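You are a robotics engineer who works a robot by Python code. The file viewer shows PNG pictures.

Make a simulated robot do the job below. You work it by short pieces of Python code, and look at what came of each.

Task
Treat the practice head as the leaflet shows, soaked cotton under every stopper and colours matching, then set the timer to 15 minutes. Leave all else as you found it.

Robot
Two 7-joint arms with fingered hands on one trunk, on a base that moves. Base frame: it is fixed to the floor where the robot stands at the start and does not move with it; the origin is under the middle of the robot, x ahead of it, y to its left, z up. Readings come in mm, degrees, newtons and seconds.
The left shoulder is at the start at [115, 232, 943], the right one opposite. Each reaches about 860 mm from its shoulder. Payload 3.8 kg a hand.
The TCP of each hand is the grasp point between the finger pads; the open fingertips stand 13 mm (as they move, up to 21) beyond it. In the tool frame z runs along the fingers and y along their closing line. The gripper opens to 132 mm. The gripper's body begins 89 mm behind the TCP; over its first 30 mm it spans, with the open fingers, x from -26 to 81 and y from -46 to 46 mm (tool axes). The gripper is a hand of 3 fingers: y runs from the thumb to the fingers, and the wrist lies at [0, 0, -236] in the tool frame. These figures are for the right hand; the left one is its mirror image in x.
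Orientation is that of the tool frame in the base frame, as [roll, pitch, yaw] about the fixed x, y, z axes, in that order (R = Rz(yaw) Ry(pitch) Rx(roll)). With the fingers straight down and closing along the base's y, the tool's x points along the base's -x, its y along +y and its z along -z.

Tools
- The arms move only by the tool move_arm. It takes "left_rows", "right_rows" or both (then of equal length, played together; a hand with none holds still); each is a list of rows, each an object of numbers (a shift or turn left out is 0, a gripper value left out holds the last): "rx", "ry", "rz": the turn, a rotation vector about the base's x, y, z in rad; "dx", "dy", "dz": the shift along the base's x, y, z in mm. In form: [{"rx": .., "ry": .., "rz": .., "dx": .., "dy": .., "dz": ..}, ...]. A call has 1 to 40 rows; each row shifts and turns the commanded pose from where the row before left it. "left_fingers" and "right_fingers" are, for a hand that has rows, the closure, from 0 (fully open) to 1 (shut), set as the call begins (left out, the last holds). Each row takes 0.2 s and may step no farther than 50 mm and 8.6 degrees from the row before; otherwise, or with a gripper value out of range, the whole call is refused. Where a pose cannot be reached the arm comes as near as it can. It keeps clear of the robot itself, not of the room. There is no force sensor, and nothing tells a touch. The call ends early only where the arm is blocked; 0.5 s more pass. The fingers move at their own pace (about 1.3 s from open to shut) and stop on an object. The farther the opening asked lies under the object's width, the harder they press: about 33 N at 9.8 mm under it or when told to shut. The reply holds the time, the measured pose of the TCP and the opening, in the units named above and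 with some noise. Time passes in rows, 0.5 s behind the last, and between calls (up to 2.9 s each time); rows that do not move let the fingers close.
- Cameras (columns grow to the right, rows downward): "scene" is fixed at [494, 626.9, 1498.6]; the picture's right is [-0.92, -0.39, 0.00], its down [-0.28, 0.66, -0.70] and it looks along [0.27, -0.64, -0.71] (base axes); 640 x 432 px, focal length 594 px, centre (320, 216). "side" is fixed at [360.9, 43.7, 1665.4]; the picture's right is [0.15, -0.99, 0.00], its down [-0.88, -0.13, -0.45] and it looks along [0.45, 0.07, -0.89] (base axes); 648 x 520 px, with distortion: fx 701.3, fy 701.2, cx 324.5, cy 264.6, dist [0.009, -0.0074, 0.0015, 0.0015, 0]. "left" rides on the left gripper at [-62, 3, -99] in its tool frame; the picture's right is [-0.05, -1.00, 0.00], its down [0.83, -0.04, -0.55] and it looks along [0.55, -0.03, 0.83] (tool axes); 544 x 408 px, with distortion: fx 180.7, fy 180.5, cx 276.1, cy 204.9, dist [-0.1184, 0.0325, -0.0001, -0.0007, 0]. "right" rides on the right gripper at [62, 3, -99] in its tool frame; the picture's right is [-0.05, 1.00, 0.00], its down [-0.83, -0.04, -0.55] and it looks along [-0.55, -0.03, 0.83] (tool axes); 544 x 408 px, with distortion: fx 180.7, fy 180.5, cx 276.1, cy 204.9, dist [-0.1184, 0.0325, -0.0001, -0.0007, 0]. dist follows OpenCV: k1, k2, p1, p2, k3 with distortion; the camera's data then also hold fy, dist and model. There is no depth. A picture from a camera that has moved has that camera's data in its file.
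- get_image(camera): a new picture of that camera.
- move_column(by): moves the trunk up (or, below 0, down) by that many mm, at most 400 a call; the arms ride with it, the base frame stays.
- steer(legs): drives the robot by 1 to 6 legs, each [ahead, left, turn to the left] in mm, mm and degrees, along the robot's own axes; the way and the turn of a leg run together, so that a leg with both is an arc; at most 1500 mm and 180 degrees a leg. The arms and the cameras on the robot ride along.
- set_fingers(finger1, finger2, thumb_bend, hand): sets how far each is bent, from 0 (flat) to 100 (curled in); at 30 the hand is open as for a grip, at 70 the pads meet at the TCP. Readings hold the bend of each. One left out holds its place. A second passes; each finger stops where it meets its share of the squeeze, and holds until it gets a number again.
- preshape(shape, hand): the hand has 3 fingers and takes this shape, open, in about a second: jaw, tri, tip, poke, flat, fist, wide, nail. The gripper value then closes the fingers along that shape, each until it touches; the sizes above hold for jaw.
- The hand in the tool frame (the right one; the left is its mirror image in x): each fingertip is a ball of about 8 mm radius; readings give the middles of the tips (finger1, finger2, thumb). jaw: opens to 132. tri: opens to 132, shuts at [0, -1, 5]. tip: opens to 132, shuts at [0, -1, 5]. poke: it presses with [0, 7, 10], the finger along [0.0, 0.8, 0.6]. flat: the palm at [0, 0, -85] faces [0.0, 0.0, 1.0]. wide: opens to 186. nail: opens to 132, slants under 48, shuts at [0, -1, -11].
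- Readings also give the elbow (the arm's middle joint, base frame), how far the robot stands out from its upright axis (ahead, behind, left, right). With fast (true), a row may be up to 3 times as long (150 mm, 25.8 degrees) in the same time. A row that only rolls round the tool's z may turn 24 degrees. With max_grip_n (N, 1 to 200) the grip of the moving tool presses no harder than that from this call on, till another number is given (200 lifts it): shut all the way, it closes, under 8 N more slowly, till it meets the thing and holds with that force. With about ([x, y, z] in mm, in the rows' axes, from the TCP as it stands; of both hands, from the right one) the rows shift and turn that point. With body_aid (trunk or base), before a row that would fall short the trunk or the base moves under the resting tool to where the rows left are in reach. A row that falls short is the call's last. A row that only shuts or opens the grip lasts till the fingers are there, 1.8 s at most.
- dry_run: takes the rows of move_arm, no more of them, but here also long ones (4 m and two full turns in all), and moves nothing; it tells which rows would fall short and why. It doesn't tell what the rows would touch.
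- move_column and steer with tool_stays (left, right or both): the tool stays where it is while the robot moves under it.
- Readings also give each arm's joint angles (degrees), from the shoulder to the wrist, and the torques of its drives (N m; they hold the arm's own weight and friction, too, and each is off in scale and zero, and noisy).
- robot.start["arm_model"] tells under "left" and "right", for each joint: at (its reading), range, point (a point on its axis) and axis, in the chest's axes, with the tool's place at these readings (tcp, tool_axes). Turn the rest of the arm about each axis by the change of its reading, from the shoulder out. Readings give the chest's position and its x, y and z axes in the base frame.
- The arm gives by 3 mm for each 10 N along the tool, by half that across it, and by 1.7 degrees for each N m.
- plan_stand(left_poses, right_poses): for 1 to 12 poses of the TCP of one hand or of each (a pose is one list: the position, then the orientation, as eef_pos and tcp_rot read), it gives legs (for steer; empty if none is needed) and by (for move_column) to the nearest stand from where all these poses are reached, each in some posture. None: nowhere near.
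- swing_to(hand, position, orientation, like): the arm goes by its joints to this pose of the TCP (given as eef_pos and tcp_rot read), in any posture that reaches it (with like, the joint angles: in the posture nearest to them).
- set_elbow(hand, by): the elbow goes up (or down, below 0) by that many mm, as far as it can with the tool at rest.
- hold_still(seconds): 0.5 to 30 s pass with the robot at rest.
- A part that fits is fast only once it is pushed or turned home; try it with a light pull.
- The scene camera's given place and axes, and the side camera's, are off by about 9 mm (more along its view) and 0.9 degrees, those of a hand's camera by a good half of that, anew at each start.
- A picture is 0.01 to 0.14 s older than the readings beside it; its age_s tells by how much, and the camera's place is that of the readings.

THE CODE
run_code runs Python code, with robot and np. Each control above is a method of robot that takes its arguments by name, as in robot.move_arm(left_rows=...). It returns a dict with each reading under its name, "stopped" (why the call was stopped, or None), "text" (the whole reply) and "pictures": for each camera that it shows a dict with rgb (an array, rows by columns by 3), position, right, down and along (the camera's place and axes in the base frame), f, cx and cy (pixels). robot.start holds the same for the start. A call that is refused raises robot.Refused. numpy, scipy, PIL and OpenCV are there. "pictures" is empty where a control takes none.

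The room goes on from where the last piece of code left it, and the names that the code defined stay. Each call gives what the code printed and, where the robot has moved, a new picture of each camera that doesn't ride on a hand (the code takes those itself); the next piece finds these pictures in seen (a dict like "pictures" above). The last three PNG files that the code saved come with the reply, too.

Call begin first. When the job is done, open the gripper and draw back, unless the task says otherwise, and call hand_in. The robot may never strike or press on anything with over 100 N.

Request:
begin()

```text
The code runs in /workdir/runs/start0.
clock: 0.0
left_eef_pos: [436.1, 303.8, 965.3]
left_tcp_rot: [-179.9, 0.1, 180.0]
left_gripper_width: 131.9
left_shape: jaw
left_bend: [30.0, 30.0, 30.0]
left_fingertips: [[-11.7, 74.0, 5.3], [12.0, 74.3, 4.8], [-0.6, -74.9, 5.0]]
left_joint angles: [151.4, 93.9, -75.1, 106.7, -59.5, 115.2, -37.2]
left_joint torques: [10.86, -3.53, 3.57, -2.96, 0.0, 0.0, 0.01]
left_elbow: [257.0, 496.1, 1061.7]
right_eef_pos: [367.7, -52.8, 1037.5]
right_tcp_rot: [-179.9, 0.0, 180.0]
right_gripper_width: 131.9
right_shape: jaw
right_bend: [30.0, 30.0, 30.0]
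right_fingertips: [[12.1, 73.7, 4.4], [-11.7, 73.7, 4.9], [0.2, -74.9, 4.2]]
right_joint angles: [157.7, 53.1, -59.9, 97.7, 130.8, -115.2, 4.4]
right_joint torques: [12.34, 2.18, 4.21, -2.94, 0.12, 0.19, 0.07]
right_elbow: [366.5, -314.2, 1127.9]
trunk travel left (down, up): [-225.0, 257.0]
robot x, y, heading: [-0.0, 0.5, 0.1]
stands out: [522.0, 301.0, 565.0, 384.0]
chest position: [68.9, 0.0, 931.6]
chest axes: [[0.8015, 0.0, -0.598], [0.0, 1.0, 0.0], [0.598, 0.0, 0.8015]]
at 0 s; pictures: scene, side
```

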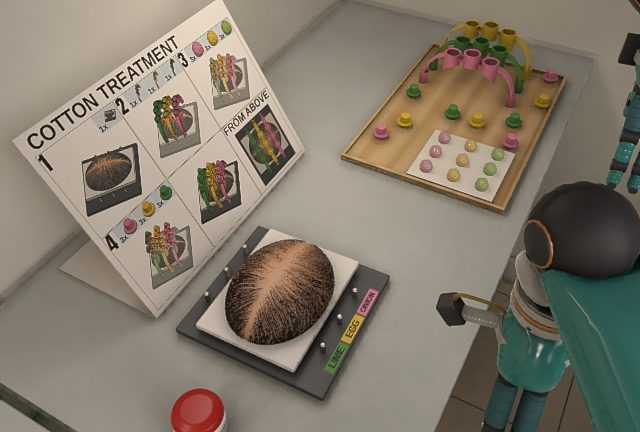

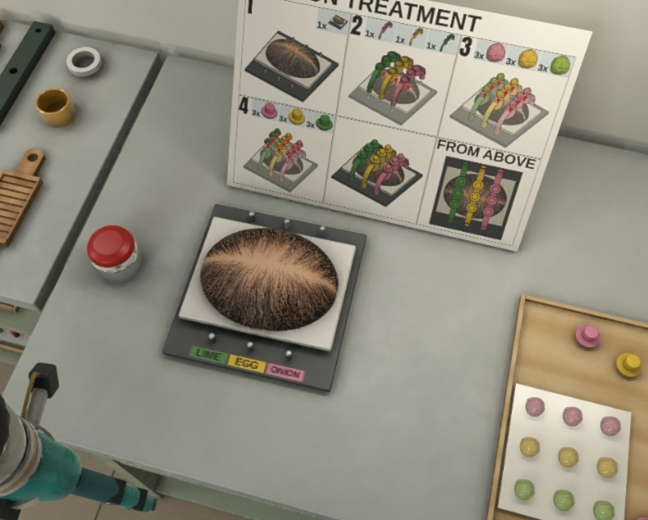

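```python
from PIL import Image
import cv2
print(robot.start.keys())
print(robot.start['arm_model'])
P={}
for c in ['scene','side','left','right']:
    r=robot.get_image(camera=c)
    p=r['pictures'][c]; P[c]=p
    print(c,{k:v for k,v in p.items() if k!='rgb'})
def up(img,box,s,name):
    x0,y0,x1,y1=box
    im=Image.fromarray(img[y0:y1,x0:x1]).resize((int((x1-x0)*s),int((y1-y0)*s)),Image.BICUBIC); im.save(name)
up(P['side']['rgb'],(220,0,600,260),4,'a.png')
up(P['scene']['rgb'],(330,0,600,230),5,'b.png')
Image.fromarray(np.hstack([P['left']['rgb'],P['right']['rgb']])).save('c.png')
```

```text
dict_keys(['stopped', 'text', 'clock', 'left_eef_pos', 'left_tcp_rot', 'left_gripper_width', 'left_shape', 'left_bend', 'left_fingertips', 'left_joint angles', 'left_joint torques', 'left_elbow', 'right_eef_pos', 'right_tcp_rot', 'right_gripper_width', 'right_shape', 'right_bend', 'right_fingertips', 'right_joint angles', 'right_joint torques', 'right_elbow', 'trunk travel left (down, up)', 'robot x, y, heading', 'stands out', 'chest position', 'chest axes', 'pictures', 'arm_model'])
{'left': {'at': [151.38, 93.9, -75.08, 106.65, -59.46, 115.16, -37.16], 'range': [[-66.0, 170.0], [-23.0, 147.0], [-147.0, 147.0], [2.0, 144.0], [-164.0, 164.0], [-115.0, 115.0], [-172.0, 172.0]], 'point': [[20.0, 173.9, 0.0], [29.8, 231.6, 36.6], [40.4, 315.8, 83.1], [71.9, 497.6, 216.3], [94.4, 449.3, 300.7], [131.6, 303.4, 435.8], [164.5, 303.4, 391.8]], 'axis': [[0.0, -0.9553, -0.2955], [-0.8778, -0.1416, 0.4577], [-0.1101, -0.8701, -0.4804], [0.9682, 0.0153, -0.2497], [-0.1836, 0.7213, -0.6679], [0.6383, 0.6042, 0.477], [-0.5986, -0.0001, 0.8011]], 'slides': [False, False, False, False, False, False, False], 'tcp': [273.1, 303.4, 246.5], 'tool_axes': [[-0.8011, -0.0001, -0.5986], [-0.0002, 1.0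, 0.0], [0.5986, 0.0001, -0.8011]]}, 'right': {'at': [157.68, 53.09, -59.94, 97.71, 130.8, -115.17, 4.4], 'range': [[-66.0, 170.0], [-23.0, 147.0], [-147.0, 147.0], [2.0, 144.0], [-164.0, 164.0], [-115.0, 115.0], [-172.0, 172.0]], 'point': [[20.0, -173.9, 0.0], [27.7, -231.3, 37.5], [57.5, -264.1, 123.5], [118.9, -314.9, 336.7], [97.4, -235.5, 393.0], [34.8, -52.9, 453.7], [67.7, -52.9, 409.6]], 'axis': [[0.0, -0.9553, 0.2955], [0.9251, -0.1122, -0.3629], [0.3077, -0.3387, 0.8892], [-0.9122, -0.3708, 0.1744], [-0.3095, 0.9024, 0.3], [0.7993, 0.0759, 0.5961], [0.5978, 0.0003, -0.8017]], 'slides': [False, False, False, False, False, False, False], 'tcp': [176.1, -52.8, 264.2], 'tool_axes': [[-0.8017, 0.0007, -0.5978], [0.0004, 1.0, 0.0006], [0.5978, 0.0003, -0.8017]]}}
scene {'position': array([ 494. ,  626.9, 1498.6]), 'right': array([-0.9201, -0.3917,  0.    ]), 'down': array([-0.2796,  0.6566, -0.7005]), 'along': array([ 0.2744, -0.6445, -0.7137]), 'f': 593.5, 'cx': 320.0, 'cy': 216.0, 'age_s': 0.035}
side {'position': array([ 360.9,   43.7, 1665.4]), 'right': array([ 0.1482, -0.989 ,  0.    ]), 'down': array([-0.8809, -0.132 , -0.4545]), 'along': array([ 0.4494,  0.0674, -0.8908]), 'f': 701.3, 'cx': 324.5, 'cy': 264.6, 'fy': 701.2, 'dist': array([ 0.009 , -0.0074,  0.0015,  0.0015,  0.    ]), 'model': 'radial', 'age_s': 0.025}
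left {'position': array([ 497.8,  306.5, 1064.5]), 'right': array([ 0.0517, -0.9986,  0.    ]), 'down': array([-0.8307, -0.043 ,  0.555 ]), 'along': array([-0.5543, -0.0287, -0.8318]), 'f': 180.7, 'cx': 276.1, 'cy': 204.9, 'fy': 180.5, 'dist': array([-1.184e-01,  3.250e-02, -1.000e-04, -7.000e-04,  0.000e+00]), 'model': 'radial', 'age_s': 0.054}
right {'position': array([ 305.2,  -49.2, 1137.6]), 'right': array([0.0542, 0.9985, 0.0014]), 'down': array([ 0.8305, -0.0458,  0.5551]), 'along': array([ 0.5544, -0.029 , -0.8318]), 'f': 180.7, 'cx': 276.1, 'cy': 204.9, 'fy': 180.5, 'dist': array([-1.184e-01,  3.250e-02, -1.000e-04, -7.000e-04,  0.000e+00]), 'model': 'radial', 'age_s': 0.039}
at 0 s; pictures: a.png, b.png, c.png
```

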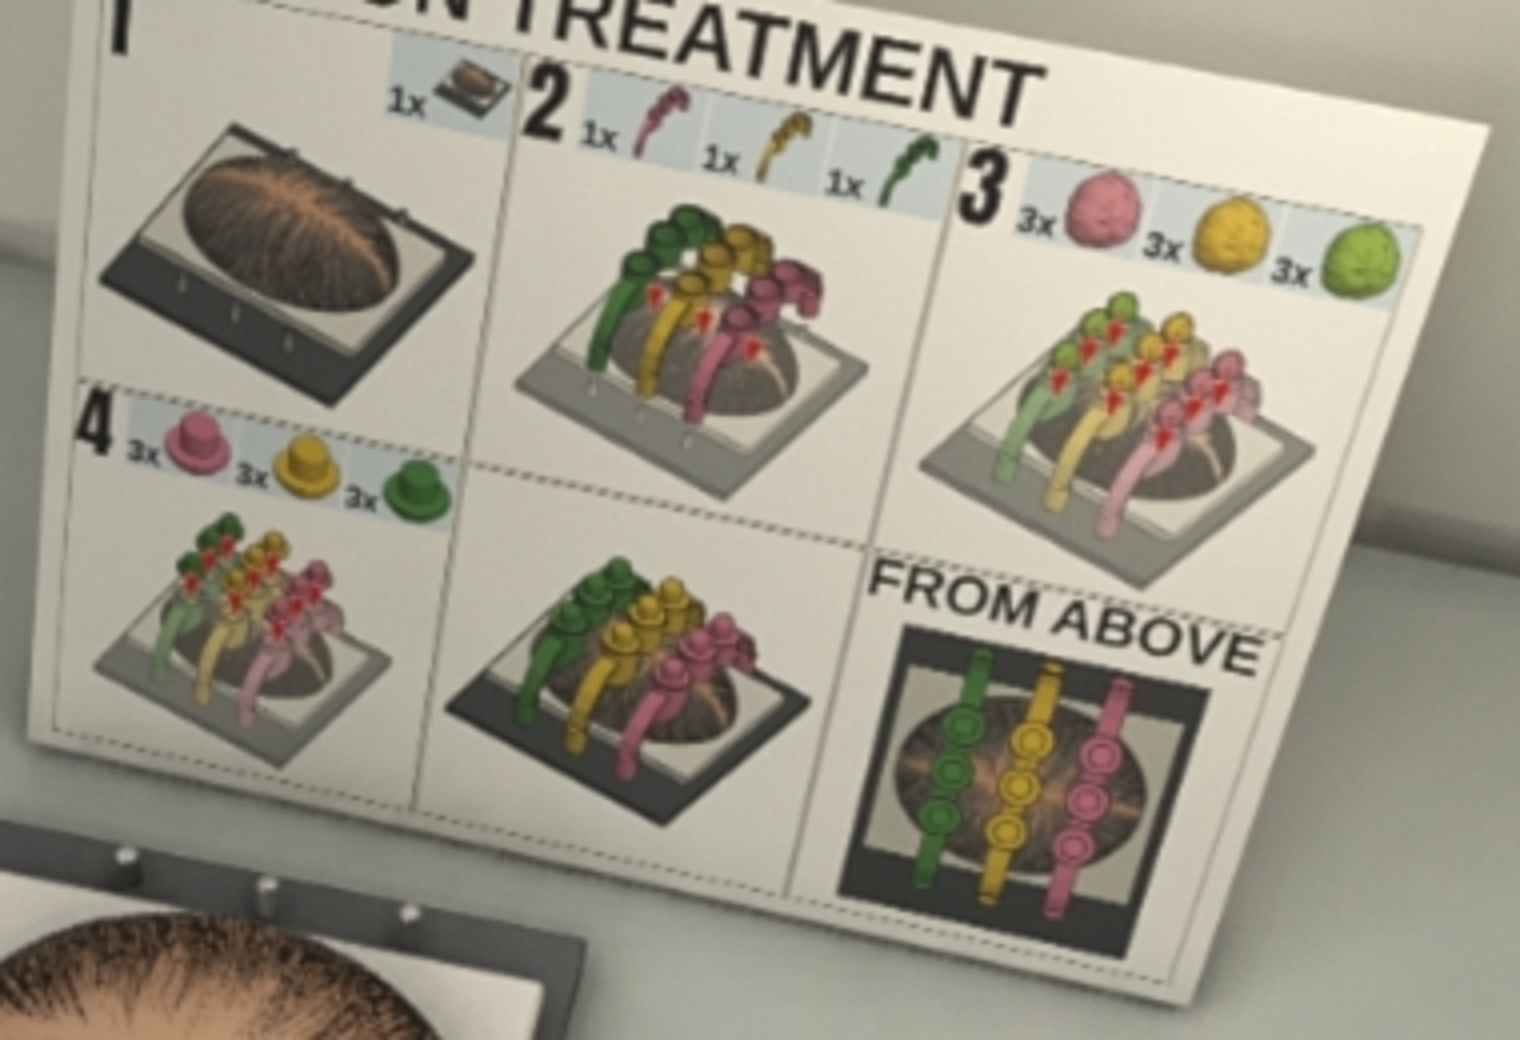

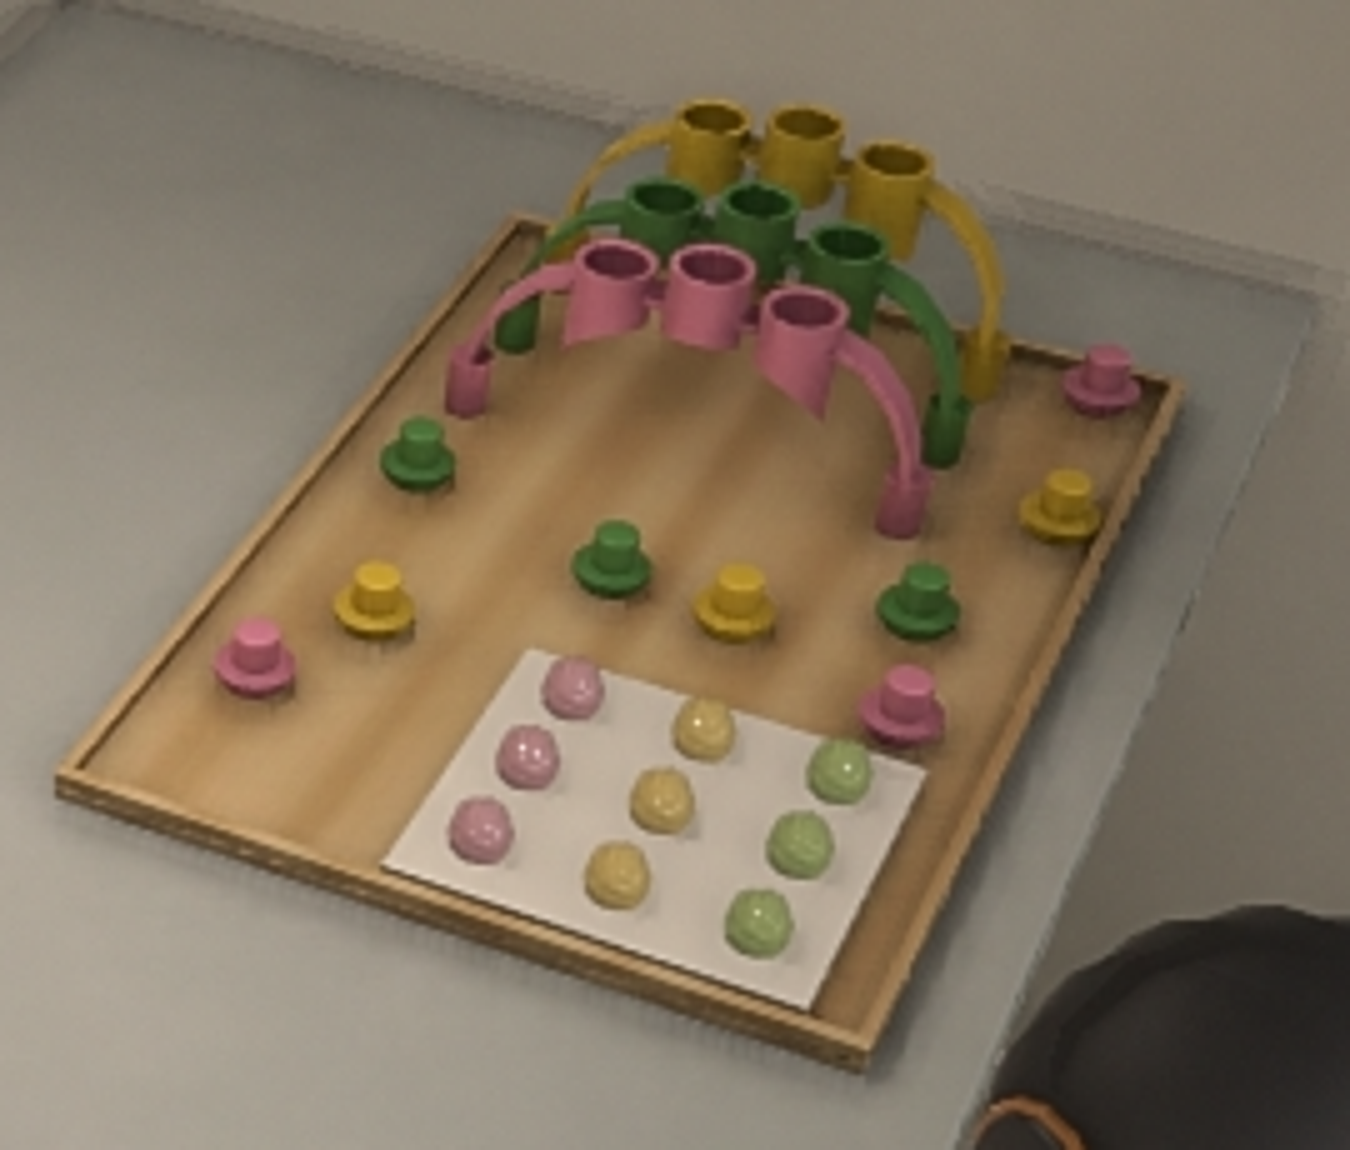

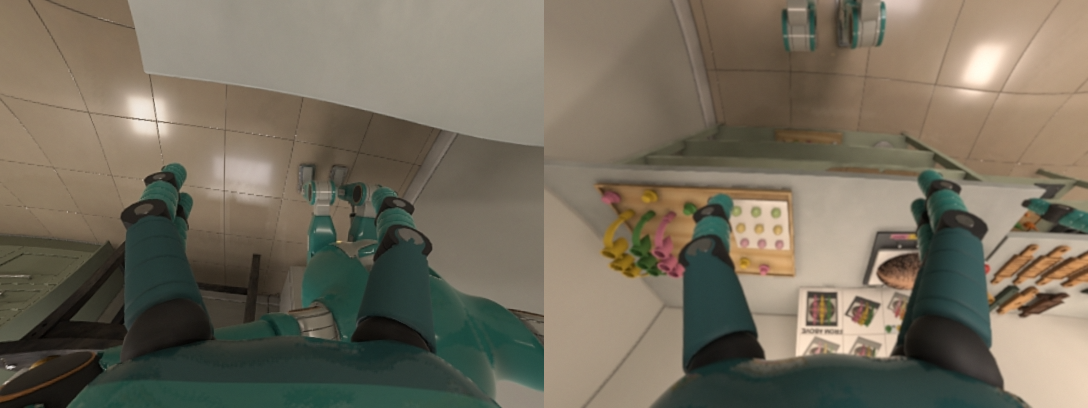

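```python
from scipy.spatial.transform import Rotation as Rot
def Kd(p):
    K=np.array([[p['f'],0,p['cx']],[0,p.get('fy',p['f']),p['cy']],[0,0,1.]])
    d=np.array(p.get('dist',np.zeros(5)),float)
    return K,d
def camR(p):
    return np.array([p['right'],p['down'],p['along']],float).T
def ray(p,u,v):
    K,d=Kd(p)
    n=cv2.undistortPointsIter(np.array([[[u,v]]],float),K,d,None,None,(cv2.TERM_CRITERIA_COUNT|cv2.TERM_CRITERIA_EPS,100,1e-9))[0,0]
    r=camR(p)@np.array([n[0],n[1],1.]); return np.array(p['position'],float), r/np.linalg.norm(r)
def proj(p,X):
    X=np.atleast_2d(np.array(X,float)); K,d=Kd(p)
    Xc=(X-np.array(p['position']))@camR(p)
    uv,_=cv2.projectPoints(Xc.reshape(-1,1,3),np.zeros(3),np.zeros(3),K,d)
    return uv.reshape(-1,2)
def atz(p,u,v,z):
    o,r=ray(p,u,v); return o+r*(z-o[2])/r[2]
def tri(obs):
    A=np.zeros((3,3));b=np.zeros(3);rs=[]
    for p,u,v in obs:
        o,r=ray(p,u,v); M=np.eye(3)-np.outer(r,r); A+=M;b+=M@o; rs.append((o,M))
    X=np.linalg.solve(A,b)
    return X,[round(float(np.linalg.norm(M@(X-o))),1) for o,M in rs]
np.set_printoptions(precision=1,suppress=True,linewidth=150)
up(P['side']['rgb'],(70,190,390,410),4,'a.png')
up(P['scene']['rgb'],(160,210,410,432),5,'b.png')
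up(P['scene']['rgb'],(0,0,320,320),4,'c.png')
```

```text
at 0 s; pictures: a.png, b.png, c.png
```

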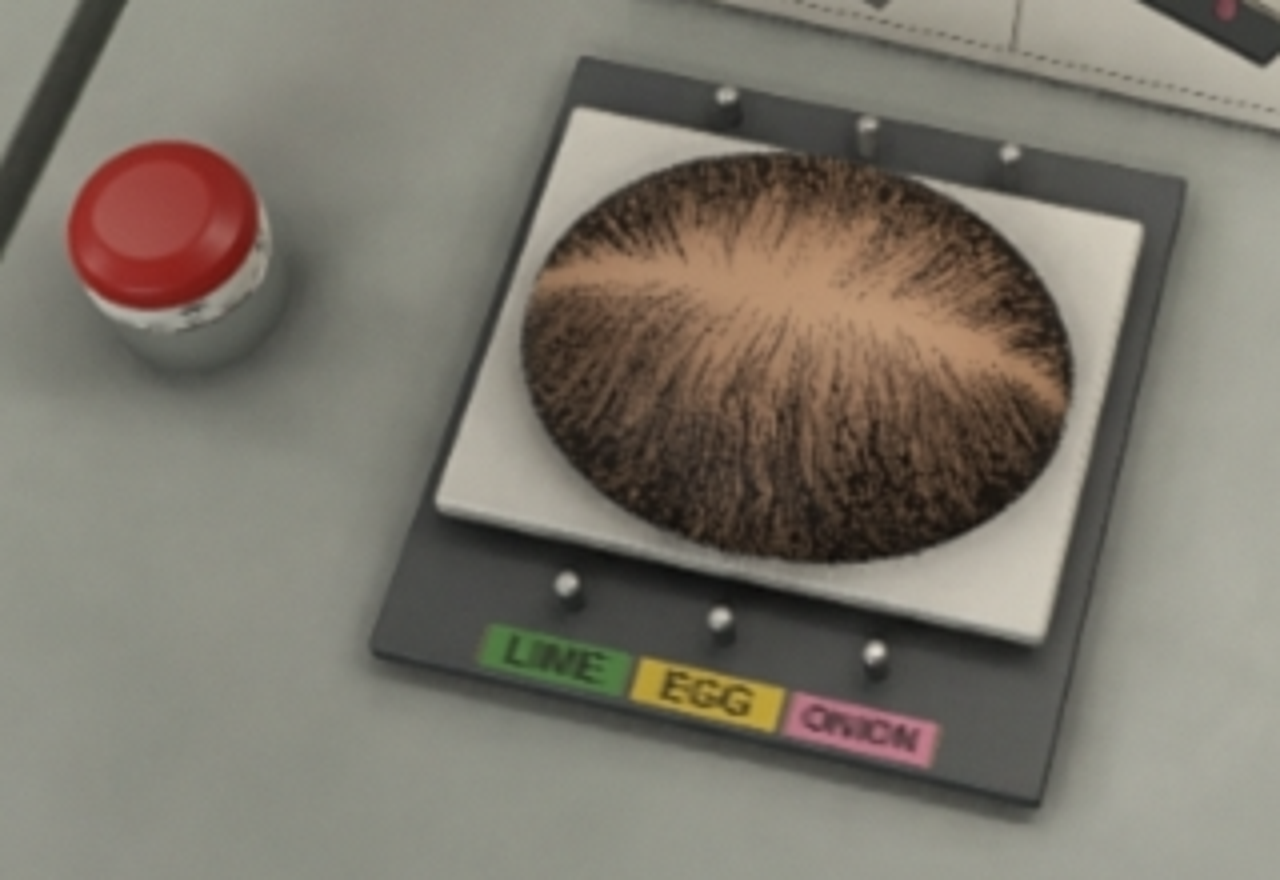

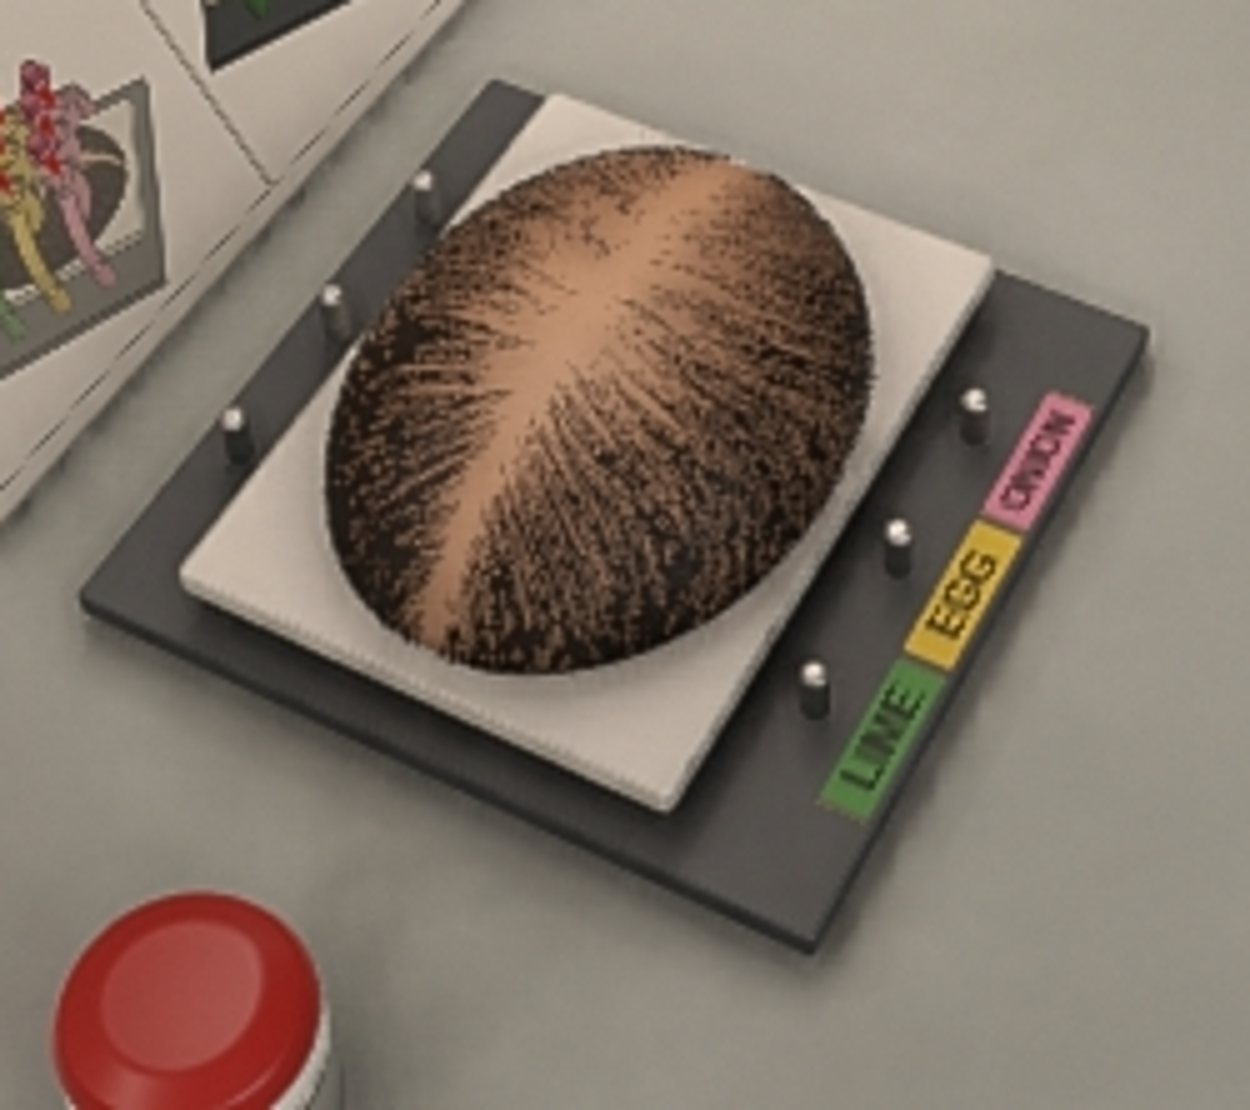

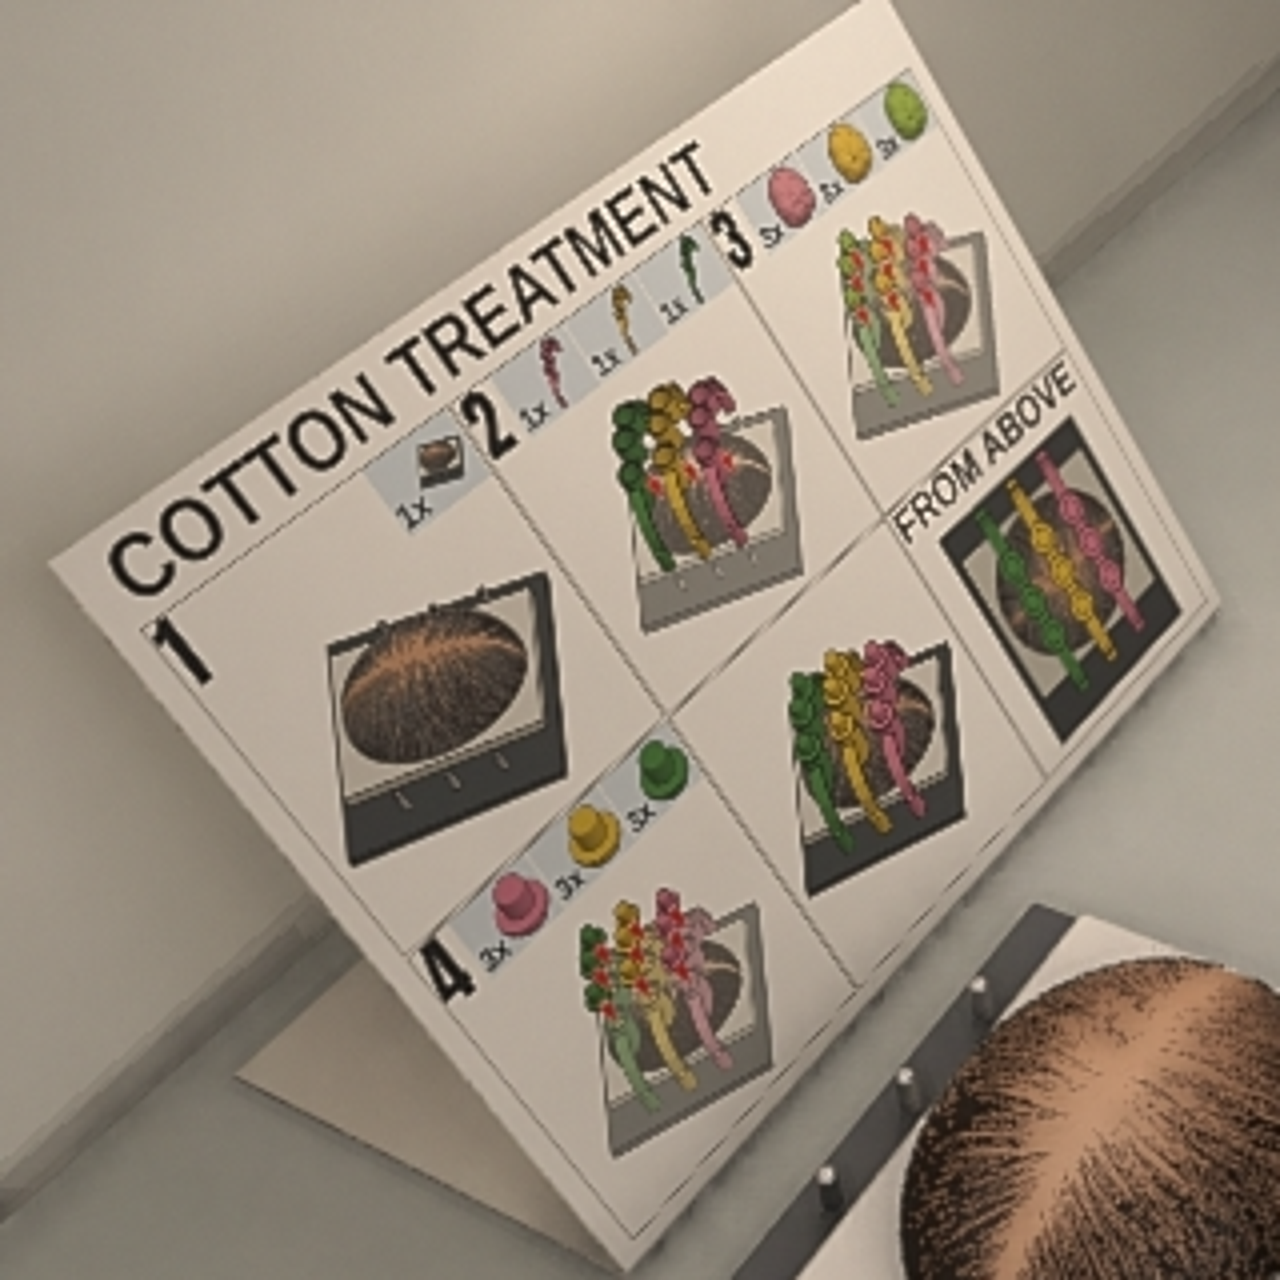

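```python
sd=lambda x,y:(P['side'],x/4+70-.5,y/4+190-.5)
sc=lambda x,y:(P['scene'],x/5+160-.5,y/5+210-.5)
pts={'nL':((567,583),(813,672)),'nE':((720,618),(897,531)),'nO':((875,653),(974,400)),
'fL':((727,97),(233,418)),'fE':((867,126),(331,295)),'fO':((1010,154),(424,182)),
'cNL':((372,645),(815,940)),'cNR':((1040,797),(1148,325)),'cFL':((582,57),(80,597)),'cFR':((1186,180),(495,80)),
'wNL':((437,497),(668,797)),'wNR':((1045,635),(992,258)),'wFL':((575,108),(182,570)),'wFR':((1143,224),(555,95)),
'timer':((150,207),(182,995))}
for k,(a,b) in pts.items(): print(k,*tri([sd(*a),sc(*b)]))
sb=lambda x,y:(P['scene'],x/5+330-.5,y/5-.5)
s0=lambda x,y:(P['side'],x,y)
for k,a,b in [('pinkball0',(534,407),(481,829)),('pinkball1',(572,416),(528,757)),('pinkball2',(610,426),(573,688)),('yb0',(529,447),(617,875)),('gb0',(524,490),(759,922)),('gb2',(603,509),(839,771)),
 ('pinkstop',(590,331),(256,628)),('ystop',(632,360),(377,573)),('traycorner',(522,295),(58,772)),('leafL',(228,186),(-1,-1))]:
    if b[0]>0: print(k,*tri([s0(*a),sb(*b)]))
print('leaf L',*tri([s0(228,186),(P['scene'],156,317)]))
print('leaf R',*tri([s0(517,251),(P['scene'],305,151)]))
print('leaf TR',*tri([s0(592,32),(P['scene'],219,-3)]))
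up(P['right']['rgb'],(30,140,300,320),5,'a.png')
up(P['side']['rgb'],(470,280,648,520),4,'b.png')
```

```text
nL [659.7 235.  828. ] [2.2, 2.2]
nE [656.  184.7 827. ] [1.9, 1.9]
nO [652.4 134.1 826.1] [1.6, 1.6]
fL [845.  220.3 824.7] [3.3, 3.3]
fE [841.4 170.  824.3] [2.9, 2.9]
fO [837.9 119.4 823.3] [3.1, 3.1]
cNL [634.4 296.2 811.6] [3.4, 3.4]
cNR [618.5  76.5 810.5] [1.7, 1.7]
cFL [862.8 278.9 806.6] [4.5, 4.5]
cFR [846.6  58.2 805.7] [3.2, 3.2]
wNL [680.6 283.  828.8] [3.7, 3.7]
wNR [666.5  82.  825. ] [1.7, 1.7]
wFL [830.8 271.2 827.1] [3.9, 3.9]
wFR [817.9  70.4 822.5] [3.1, 3.1]
timer [752.2 390.  864.1] [4.3, 4.3]
pinkball0 [ 633.5 -175.4  817.4] [0.5, 0.5]
pinkball1 [ 629.2 -221.4  816.7] [0.4, 0.4]
pinkball2 [ 624.2 -266.8  816.7] [0.8, 0.8]
yb0 [ 583.5 -170.1  817.6] [0.6, 0.6]
gb0 [ 533.  -165.1  817.8] [0.8, 0.8]
gb2 [ 524.5 -254.2  819.3] [0.1, 0.1]
pinkstop [ 740.6 -242.2  827.1] [0.4, 0.4]
ystop [ 709.3 -293.1  827. ] [0.6, 0.6]
traycorner [ 788.  -160.4  805.6] [0.7, 0.7]
leaf L [902.1 269.  798.3] [3.2, 3.2]
leaf R [ 858.7 -154.2  795.6] [2.1, 2.1]
leaf TR [1017.1 -174.6 1054.7] [1.4, 1.4]
at 0 s; pictures: a.png, b.png
```

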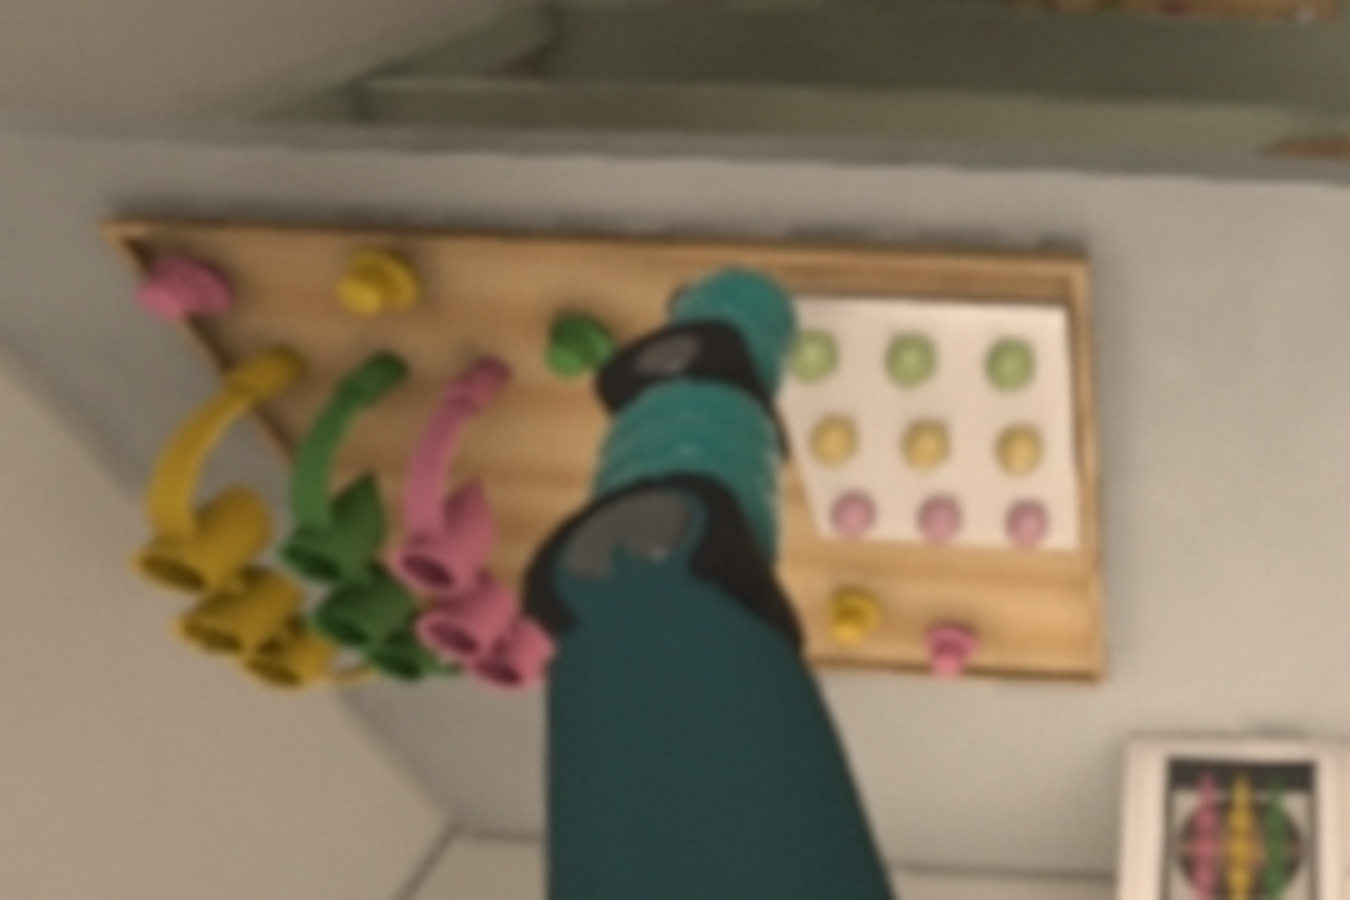

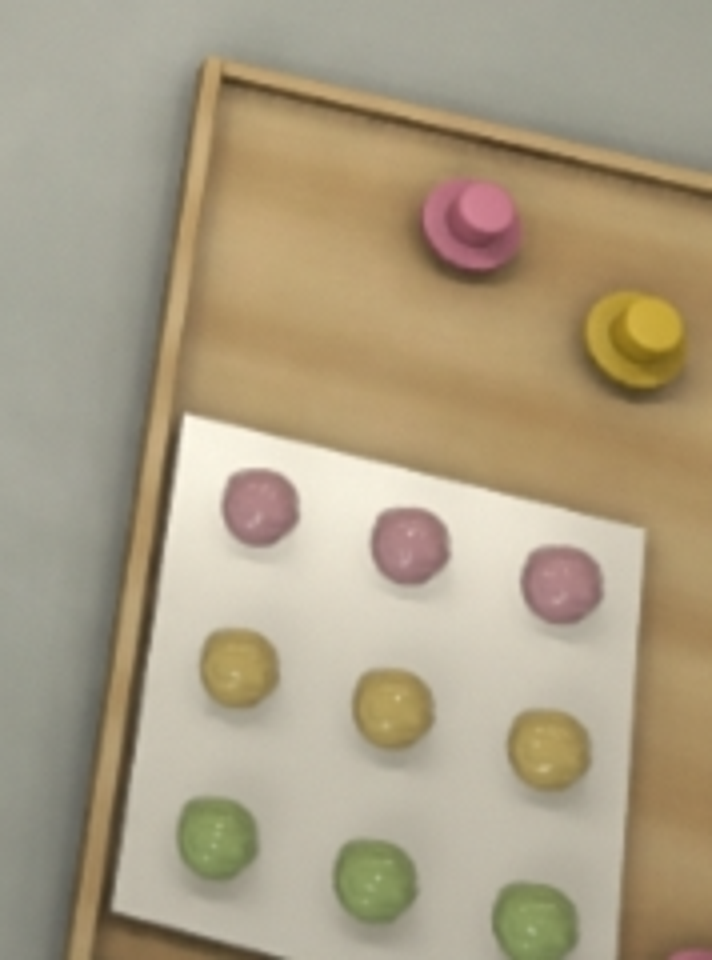

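```python
S=P['scene']
for n,(u,v) in {'tablecornerR':(595,58),'tableedge':(520,205),'tableedge2':(445,410),'backcorner':(345,2),'trayNR':(566,77),'trayNL':(503,211),'trayFR':(433,43)}.items(): print(n,atz(S,u,v,800))
for n,(u,v) in {'pinkfootN':(899,527),'pinkfootF':(465,407),'gN':(940,458),'gF':(514,343),'yN':(980,390)}.items(): print(n,atz(*sb(u,v),803))
for n,(u,v) in {'p':(1107,355),'y':(1067,480),'g':(927,573),'p2':(910,677),'y2':(740,575),'g2':(618,531),'g3':(423,428)}.items(): print(n,atz(*sb(u,v),827))
for z in (870,880,890,900): print(z,[atz(*sb(u,v),z) for u,v in [(614,261),(712,264),(805,306)]])
print('side edge',atz(P['side'],3,397,800),atz(P['side'],330,500,800),atz(P['side'],163,57,800))
dn=[180,0,180]
for nm,ps in {'head':[[750,235,900]+dn,[790,235,900]+dn,[750,135,960]+dn],'tray':[[620,-560,900]+dn,[500,-600,830]+dn,[740,-240,830]+dn,[520,-165,820]+dn],
  'both':[[750,235,900]+dn,[790,235,900]+dn,[750,135,960]+dn,[620,-560,900]+dn,[500,-600,830]+dn,[740,-240,830]+dn,[520,-165,820]+dn]}.items():
    r=robot.plan_stand(right_poses=ps); print(nm,r['text'])
up(P['left']['rgb'],(200,100,544,408),3.5,'a.png')
up(P['right']['rgb'],(0,0,544,408),2.5,'b.png')
```

```text
tablecornerR [ 391.3 -699.2  800. ]
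tableedge [ 463.6 -159.4  800. ]
tableedge2 [486.  247.2 800. ]
backcorner [1003.7 -733.2  800. ]
trayNR [ 441.3 -594.1  800. ]
trayNL [ 487.1 -133.9  800. ]
trayFR [ 741.8 -621.5  800. ]
pinkfootN [ 533.7 -438.6  803. ]
pinkfootF [ 718.8 -454.5  803. ]
gN [ 527.2 -494.6  803. ]
gF [ 713.3 -511.4  803. ]
yN [ 520.6 -553.   803. ]
p [ 475.4 -560.1  827. ]
y [ 477.1 -460.1  827. ]
g [ 516.9 -375.7  827. ]
p2 [ 511.1 -308.4  827. ]
y2 [ 582.3 -346.4  827. ]
g2 [ 632.1 -356.4  827. ]
g3 [ 722.4 -395.7  827. ]
870 [array([ 671.4, -478. ,  870. ]), array([ 634.1, -491.3,  870. ]), array([ 592.6, -473.9,  870. ])]
880 [array([ 668.6, -460.4,  880. ]), array([ 631.9, -473.5,  880. ]), array([ 591.1, -456.4,  880. ])]
890 [array([ 665.8, -442.8,  890. ]), array([ 629.7, -455.7,  890. ]), array([ 589.5, -438.9,  890. ])]
900 [array([ 662.9, -425.2,  900. ]), array([ 627.4, -437.9,  900. ]), array([ 587.9, -421.4,  900. ])]
side edge [552.  483.2 800. ] [489.9  56.7 800. ] [1135.   426.7  800. ]
head legs: [[225.0, 225.0, 0.0], [0.0, 0.0, 15.0]]
by: 0.0
tray legs: [[150.0, -75.0, 0.0]]
by: 0.0
both legs: [[75.0, 0.0, 0.0], [0.0, 0.0, 60.0]]
by: 200.0
at 0 s; pictures: scene, side, a.png, b.png
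```

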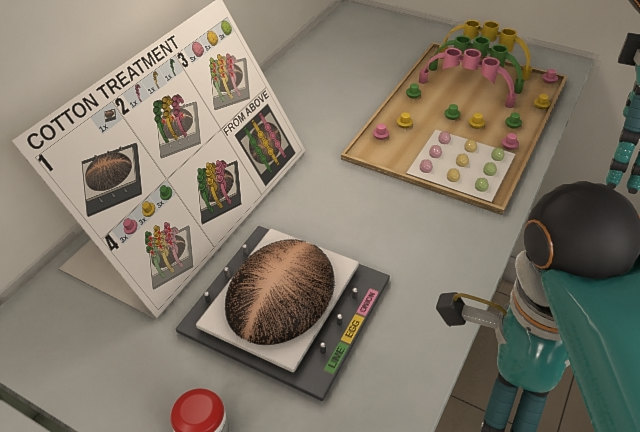

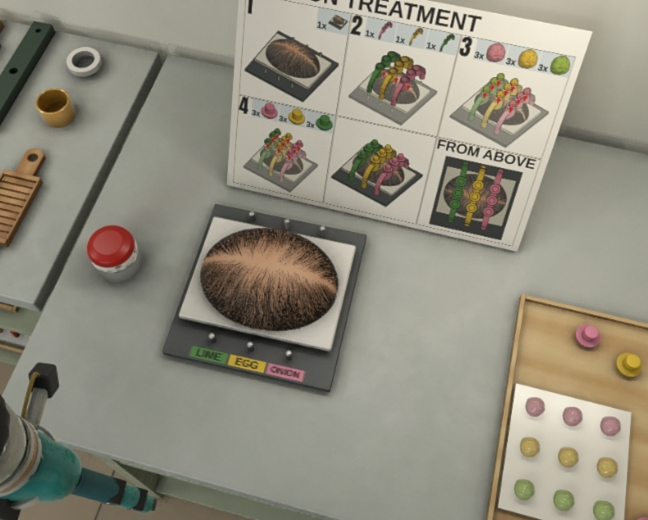

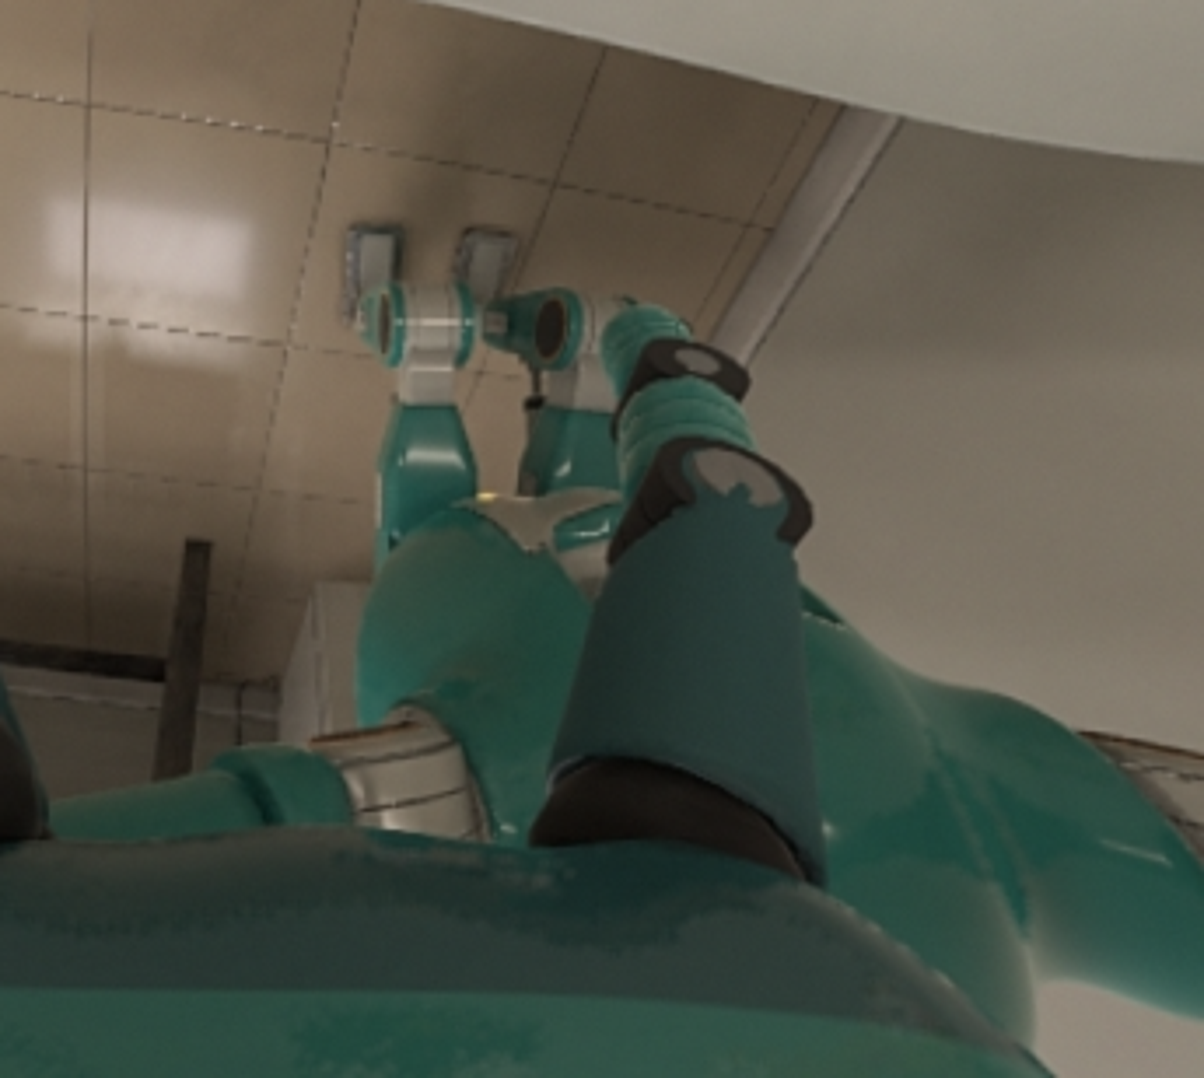

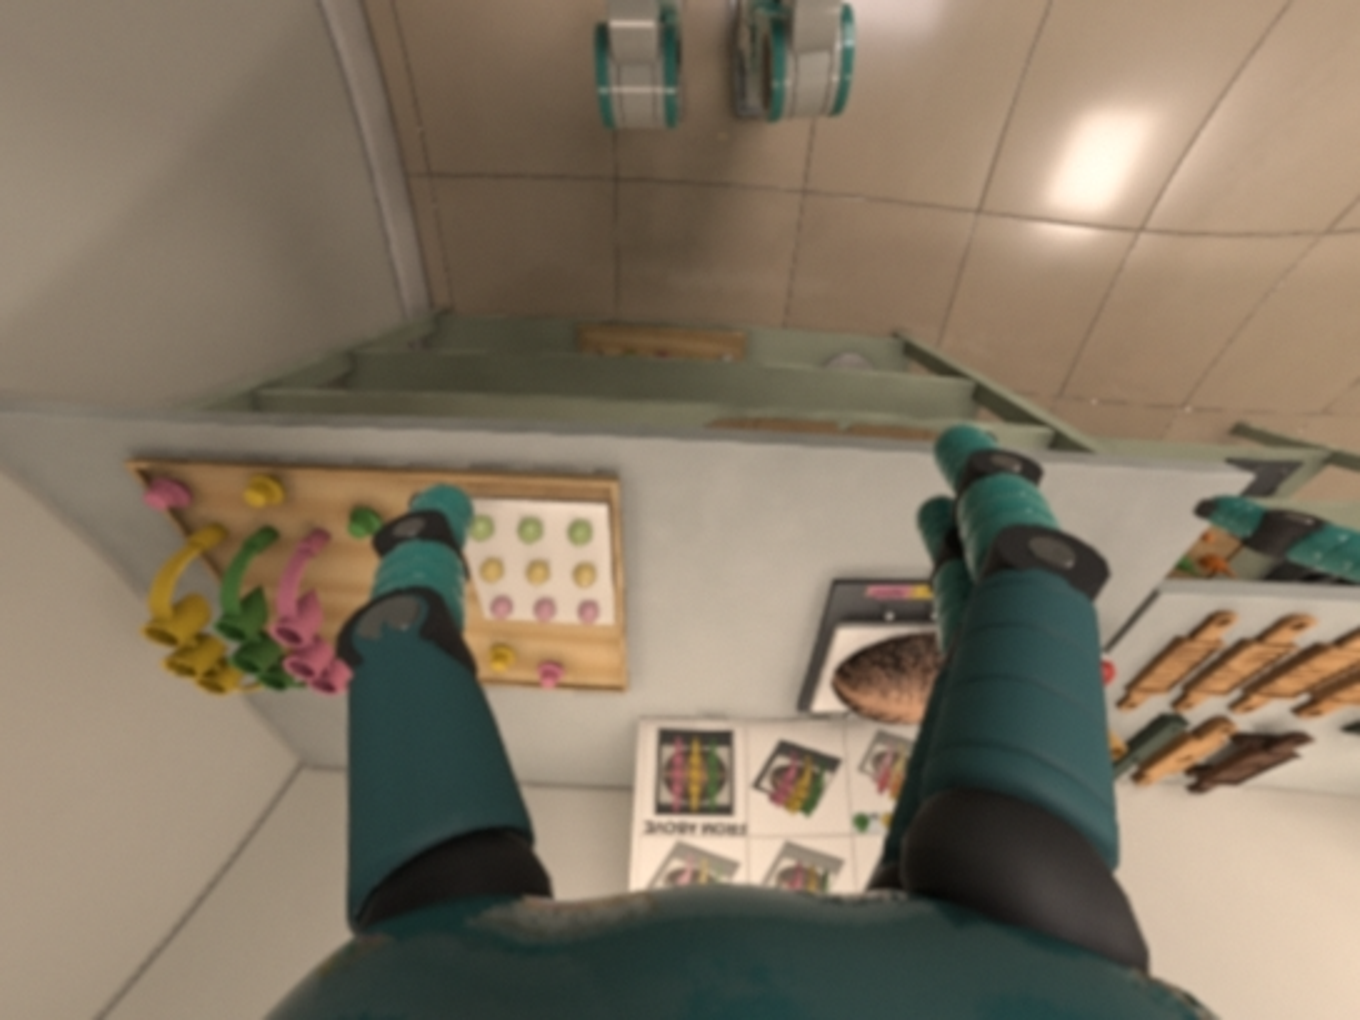

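```python
print('knee',tri([(P['right'],638/2.5,110/2.5),(P['left'],200+600/3.5,100+300/3.5)]))
print('kneeL',tri([(P['right'],815/2.5,105/2.5),(P['left'],200+430/3.5,100+295/3.5)]))
AM=robot.start['arm_model']
def fk(hand,q,st):
    m=AM[hand]; T=np.eye(4); pts=[]
    for i in range(7):
        a=np.array(m['axis'][i]);a=a/np.linalg.norm(a);p=np.array(m['point'][i])
        pts.append(T[:3,:3]@p+T[:3,3])
        R=Rot.from_rotvec(a*np.radians(q[i]-m['at'][i])).as_matrix()
        Ti=np.eye(4);Ti[:3,:3]=R;Ti[:3,3]=p-R@p; T=T@Ti
    C=np.array(st['chest axes']).T; c=np.array(st['chest position'])
    tcp=C@(T[:3,:3]@np.array(m['tcp'])+T[:3,3])+c
    R=C@T[:3,:3]@np.array(m['tool_axes']).T
    return tcp,R,[C@p+c for p in pts]
r=robot.move_column(by=200); st=r
print(r['text'])
for h in ['left','right']:
    t,R,pp=fk(h,r[h+'_joint angles'],r); print(t,Rot.from_matrix(R).as_euler('xyz',degrees=True),np.array(pp))
```

```text
knee (array([ 172.3, -110.4,  407.6]), [6.1, 6.1])
kneeL (array([182.1, 109.8, 439.3]), [5.2, 5.2])
clock: 3.0
left_eef_pos: [435.8, 302.7, 1163.1]
left_tcp_rot: [-179.8, 0.0, 179.9]
left_gripper_width: 131.9
left_shape: jaw
left_bend: [30.0, 30.0, 30.0]
left_fingertips: [[-11.7, 74.0, 5.3], [12.0, 74.3, 4.8], [-0.6, -74.9, 5.0]]
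left_joint angles: [123.1, 84.7, -64.9, 97.4, -64.4, 115.0, -42.2]
left_joint torques: [14.22, 1.96, 3.84, -2.68, 0.1, 0.05, 0.04]
left_elbow: [238.3, 484.0, 1264.3]
right_eef_pos: [368.7, -53.3, 1235.7]
right_tcp_rot: [-179.9, -0.1, 180.0]
right_gripper_width: 131.9
right_shape: jaw
right_bend: [30.0, 30.0, 30.0]
right_fingertips: [[12.1, 73.7, 4.4], [-11.7, 73.7, 4.9], [0.2, -74.9, 4.2]]
right_joint angles: [139.1, 49.9, -60.2, 90.4, 126.1, -115.3, -5.0]
right_joint torques: [13.66, 3.8, 4.73, -2.65, 0.22, 0.12, 0.05]
right_elbow: [321.7, -311.3, 1328.7]
trunk travel left (down, up): [-425.0, 57.0]
robot x, y, heading: [0.1, 0.5, 0.1]
stands out: [523.0, 280.0, 549.0, 382.0]
chest position: [24.5, 0.3, 1126.2]
chest axes: [[0.938, 0.0, -0.3468], [0.0, 1.0, -0.0001], [0.3468, 0.0001, 0.938]]
[ 436.3  303.4 1163.4] [-179.9   -0.1  179.9] [[  43.3  174.2 1119.2]
 [  69.8  233.9 1141.6]
 [ 114.7  313.3 1173.7]
 [ 239.4  481.8 1262.5]
 [ 313.6  439.6 1314.3]
 [ 436.7  303.7 1399.7]
 [ 436.6  303.6 1344.8]]
[ 369.4  -52.8 1236.3] [-180.    -0.1  179.9] [[  43.3 -173.6 1119.3]
 [  67.6 -232.  1146.8]
 [ 143.4 -263.8 1197.9]
 [ 322.6 -311.2 1329.9]
 [ 353.4 -235.  1386.3]
 [ 369.8  -52.7 1472.7]
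 [ 369.7  -52.8 1417.6]]
at 3 s; pictures: scene, side
```

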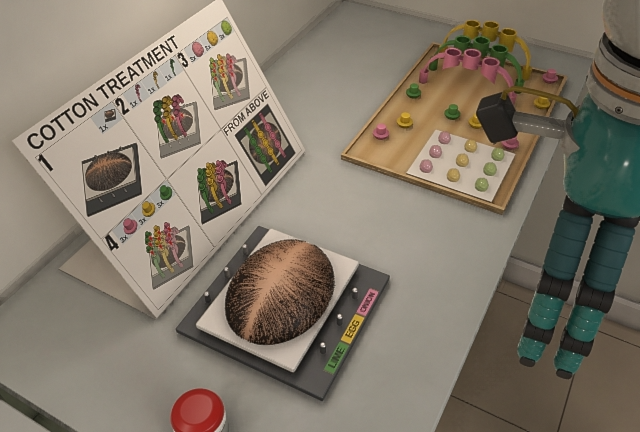

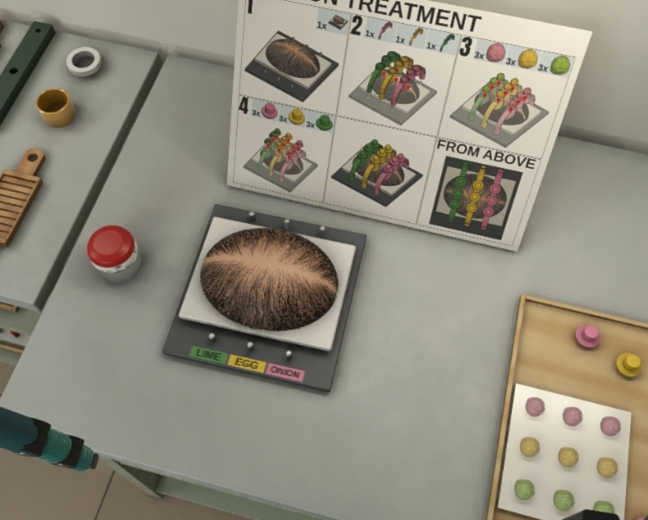

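```python
LOG=[]
def upd(r):
    global st
    st=r
    if r.get('stopped'): print('STOPPED:',r['stopped'])
    return r
def pose(h,s=None):
    s=s or st
    return np.array(s[h+'_eef_pos'],float), Rot.from_euler('xyz',s[h+'_tcp_rot'],degrees=True)
def RD(yaw=0,pitch=0,roll=0):
    # fingers down; yaw about base z; pitch about (yawed) y, roll about (yawed) x
    return Rot.from_euler('z',yaw,degrees=True)*Rot.from_euler('y',pitch,degrees=True)*Rot.from_euler('x',roll,degrees=True)*Rot.from_euler('xyz',[180,0,180],degrees=True)
def mkrows(p0,R0,p1,R1,step=30,astep=6):
    d=np.array(p1,float)-p0; rv=(R1*R0.inv()).as_rotvec()
    n=max(1,int(np.ceil(np.linalg.norm(d)/step)),int(np.ceil(np.degrees(np.linalg.norm(rv))/astep)))
    return [dict(dx=d[0]/n,dy=d[1]/n,dz=d[2]/n,rx=rv[0]/n,ry=rv[1]/n,rz=rv[2]/n) for _ in range(n)]
def go(h,p,R=None,step=30,astep=6,fingers=None,**kw):
    p0,R0=pose(h); R=R0 if R is None else R
    rows=mkrows(p0,R0,p,R,step,astep)
    for i in range(0,len(rows),40):
        a={h+'_rows':rows[i:i+40]}
        if fingers is not None: a[h+'_fingers']=fingers
        r=upd(robot.move_arm(**a,**kw))
        if r.get('stopped'): break
    p1,R1=pose(h)
    e=np.array(p)-p1; ea=np.degrees((R*R1.inv()).magnitude())
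    if np.linalg.norm(e)>3 or ea>1.5: print('go err',e,round(ea,1))
    return r
def dry(h,wps):
    p0,R0=pose(h); rows=[]
    for p,R in wps:
        rows+=mkrows(p0,R0,p,R,4000,170); p0,R0=np.array(p,float),R
    return robot.dry_run(**{h+'_rows':rows})['text']
def show(h='right'):
    print(h,st[h+'_eef_pos'],st[h+'_tcp_rot'],'w',st[h+'_gripper_width'],'q',st[h+'_joint angles'],'elb',st[h+'_elbow'],'base',st['robot x, y, heading'],'t',st['clock'])
def snap(c):
    r=robot.get_image(camera=c); p=r['pictures'][c]
    p['st']={k:v for k,v in r.items() if k not in('pictures',)}
    LOG.append((c,p)); p['id']=len(LOG)-1
    return p
r=robot.get_image(camera='right'); print(r.keys()); print(r['text'])
print(dry('left',[([300,380,950],RD(0))]))
print(dry('right',[([400,-250,1050],RD(0))]))
```

```text
dict_keys(['stopped', 'text', 'taken', 'pictures'])
taken
every row is in reach
left fingertips at the last pose, as now bent (base frame): [[311.0, 455.0, 948.0], [287.0, 455.0, 948.0], [299.0, 306.0, 948.0]]
every row is in reach
right fingertips at the last pose, as now bent (base frame): [[387.0, -175.0, 1047.0], [411.0, -176.0, 1048.0], [399.0, -325.0, 1048.0]]
at 3 s; pictures: scene, side
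```

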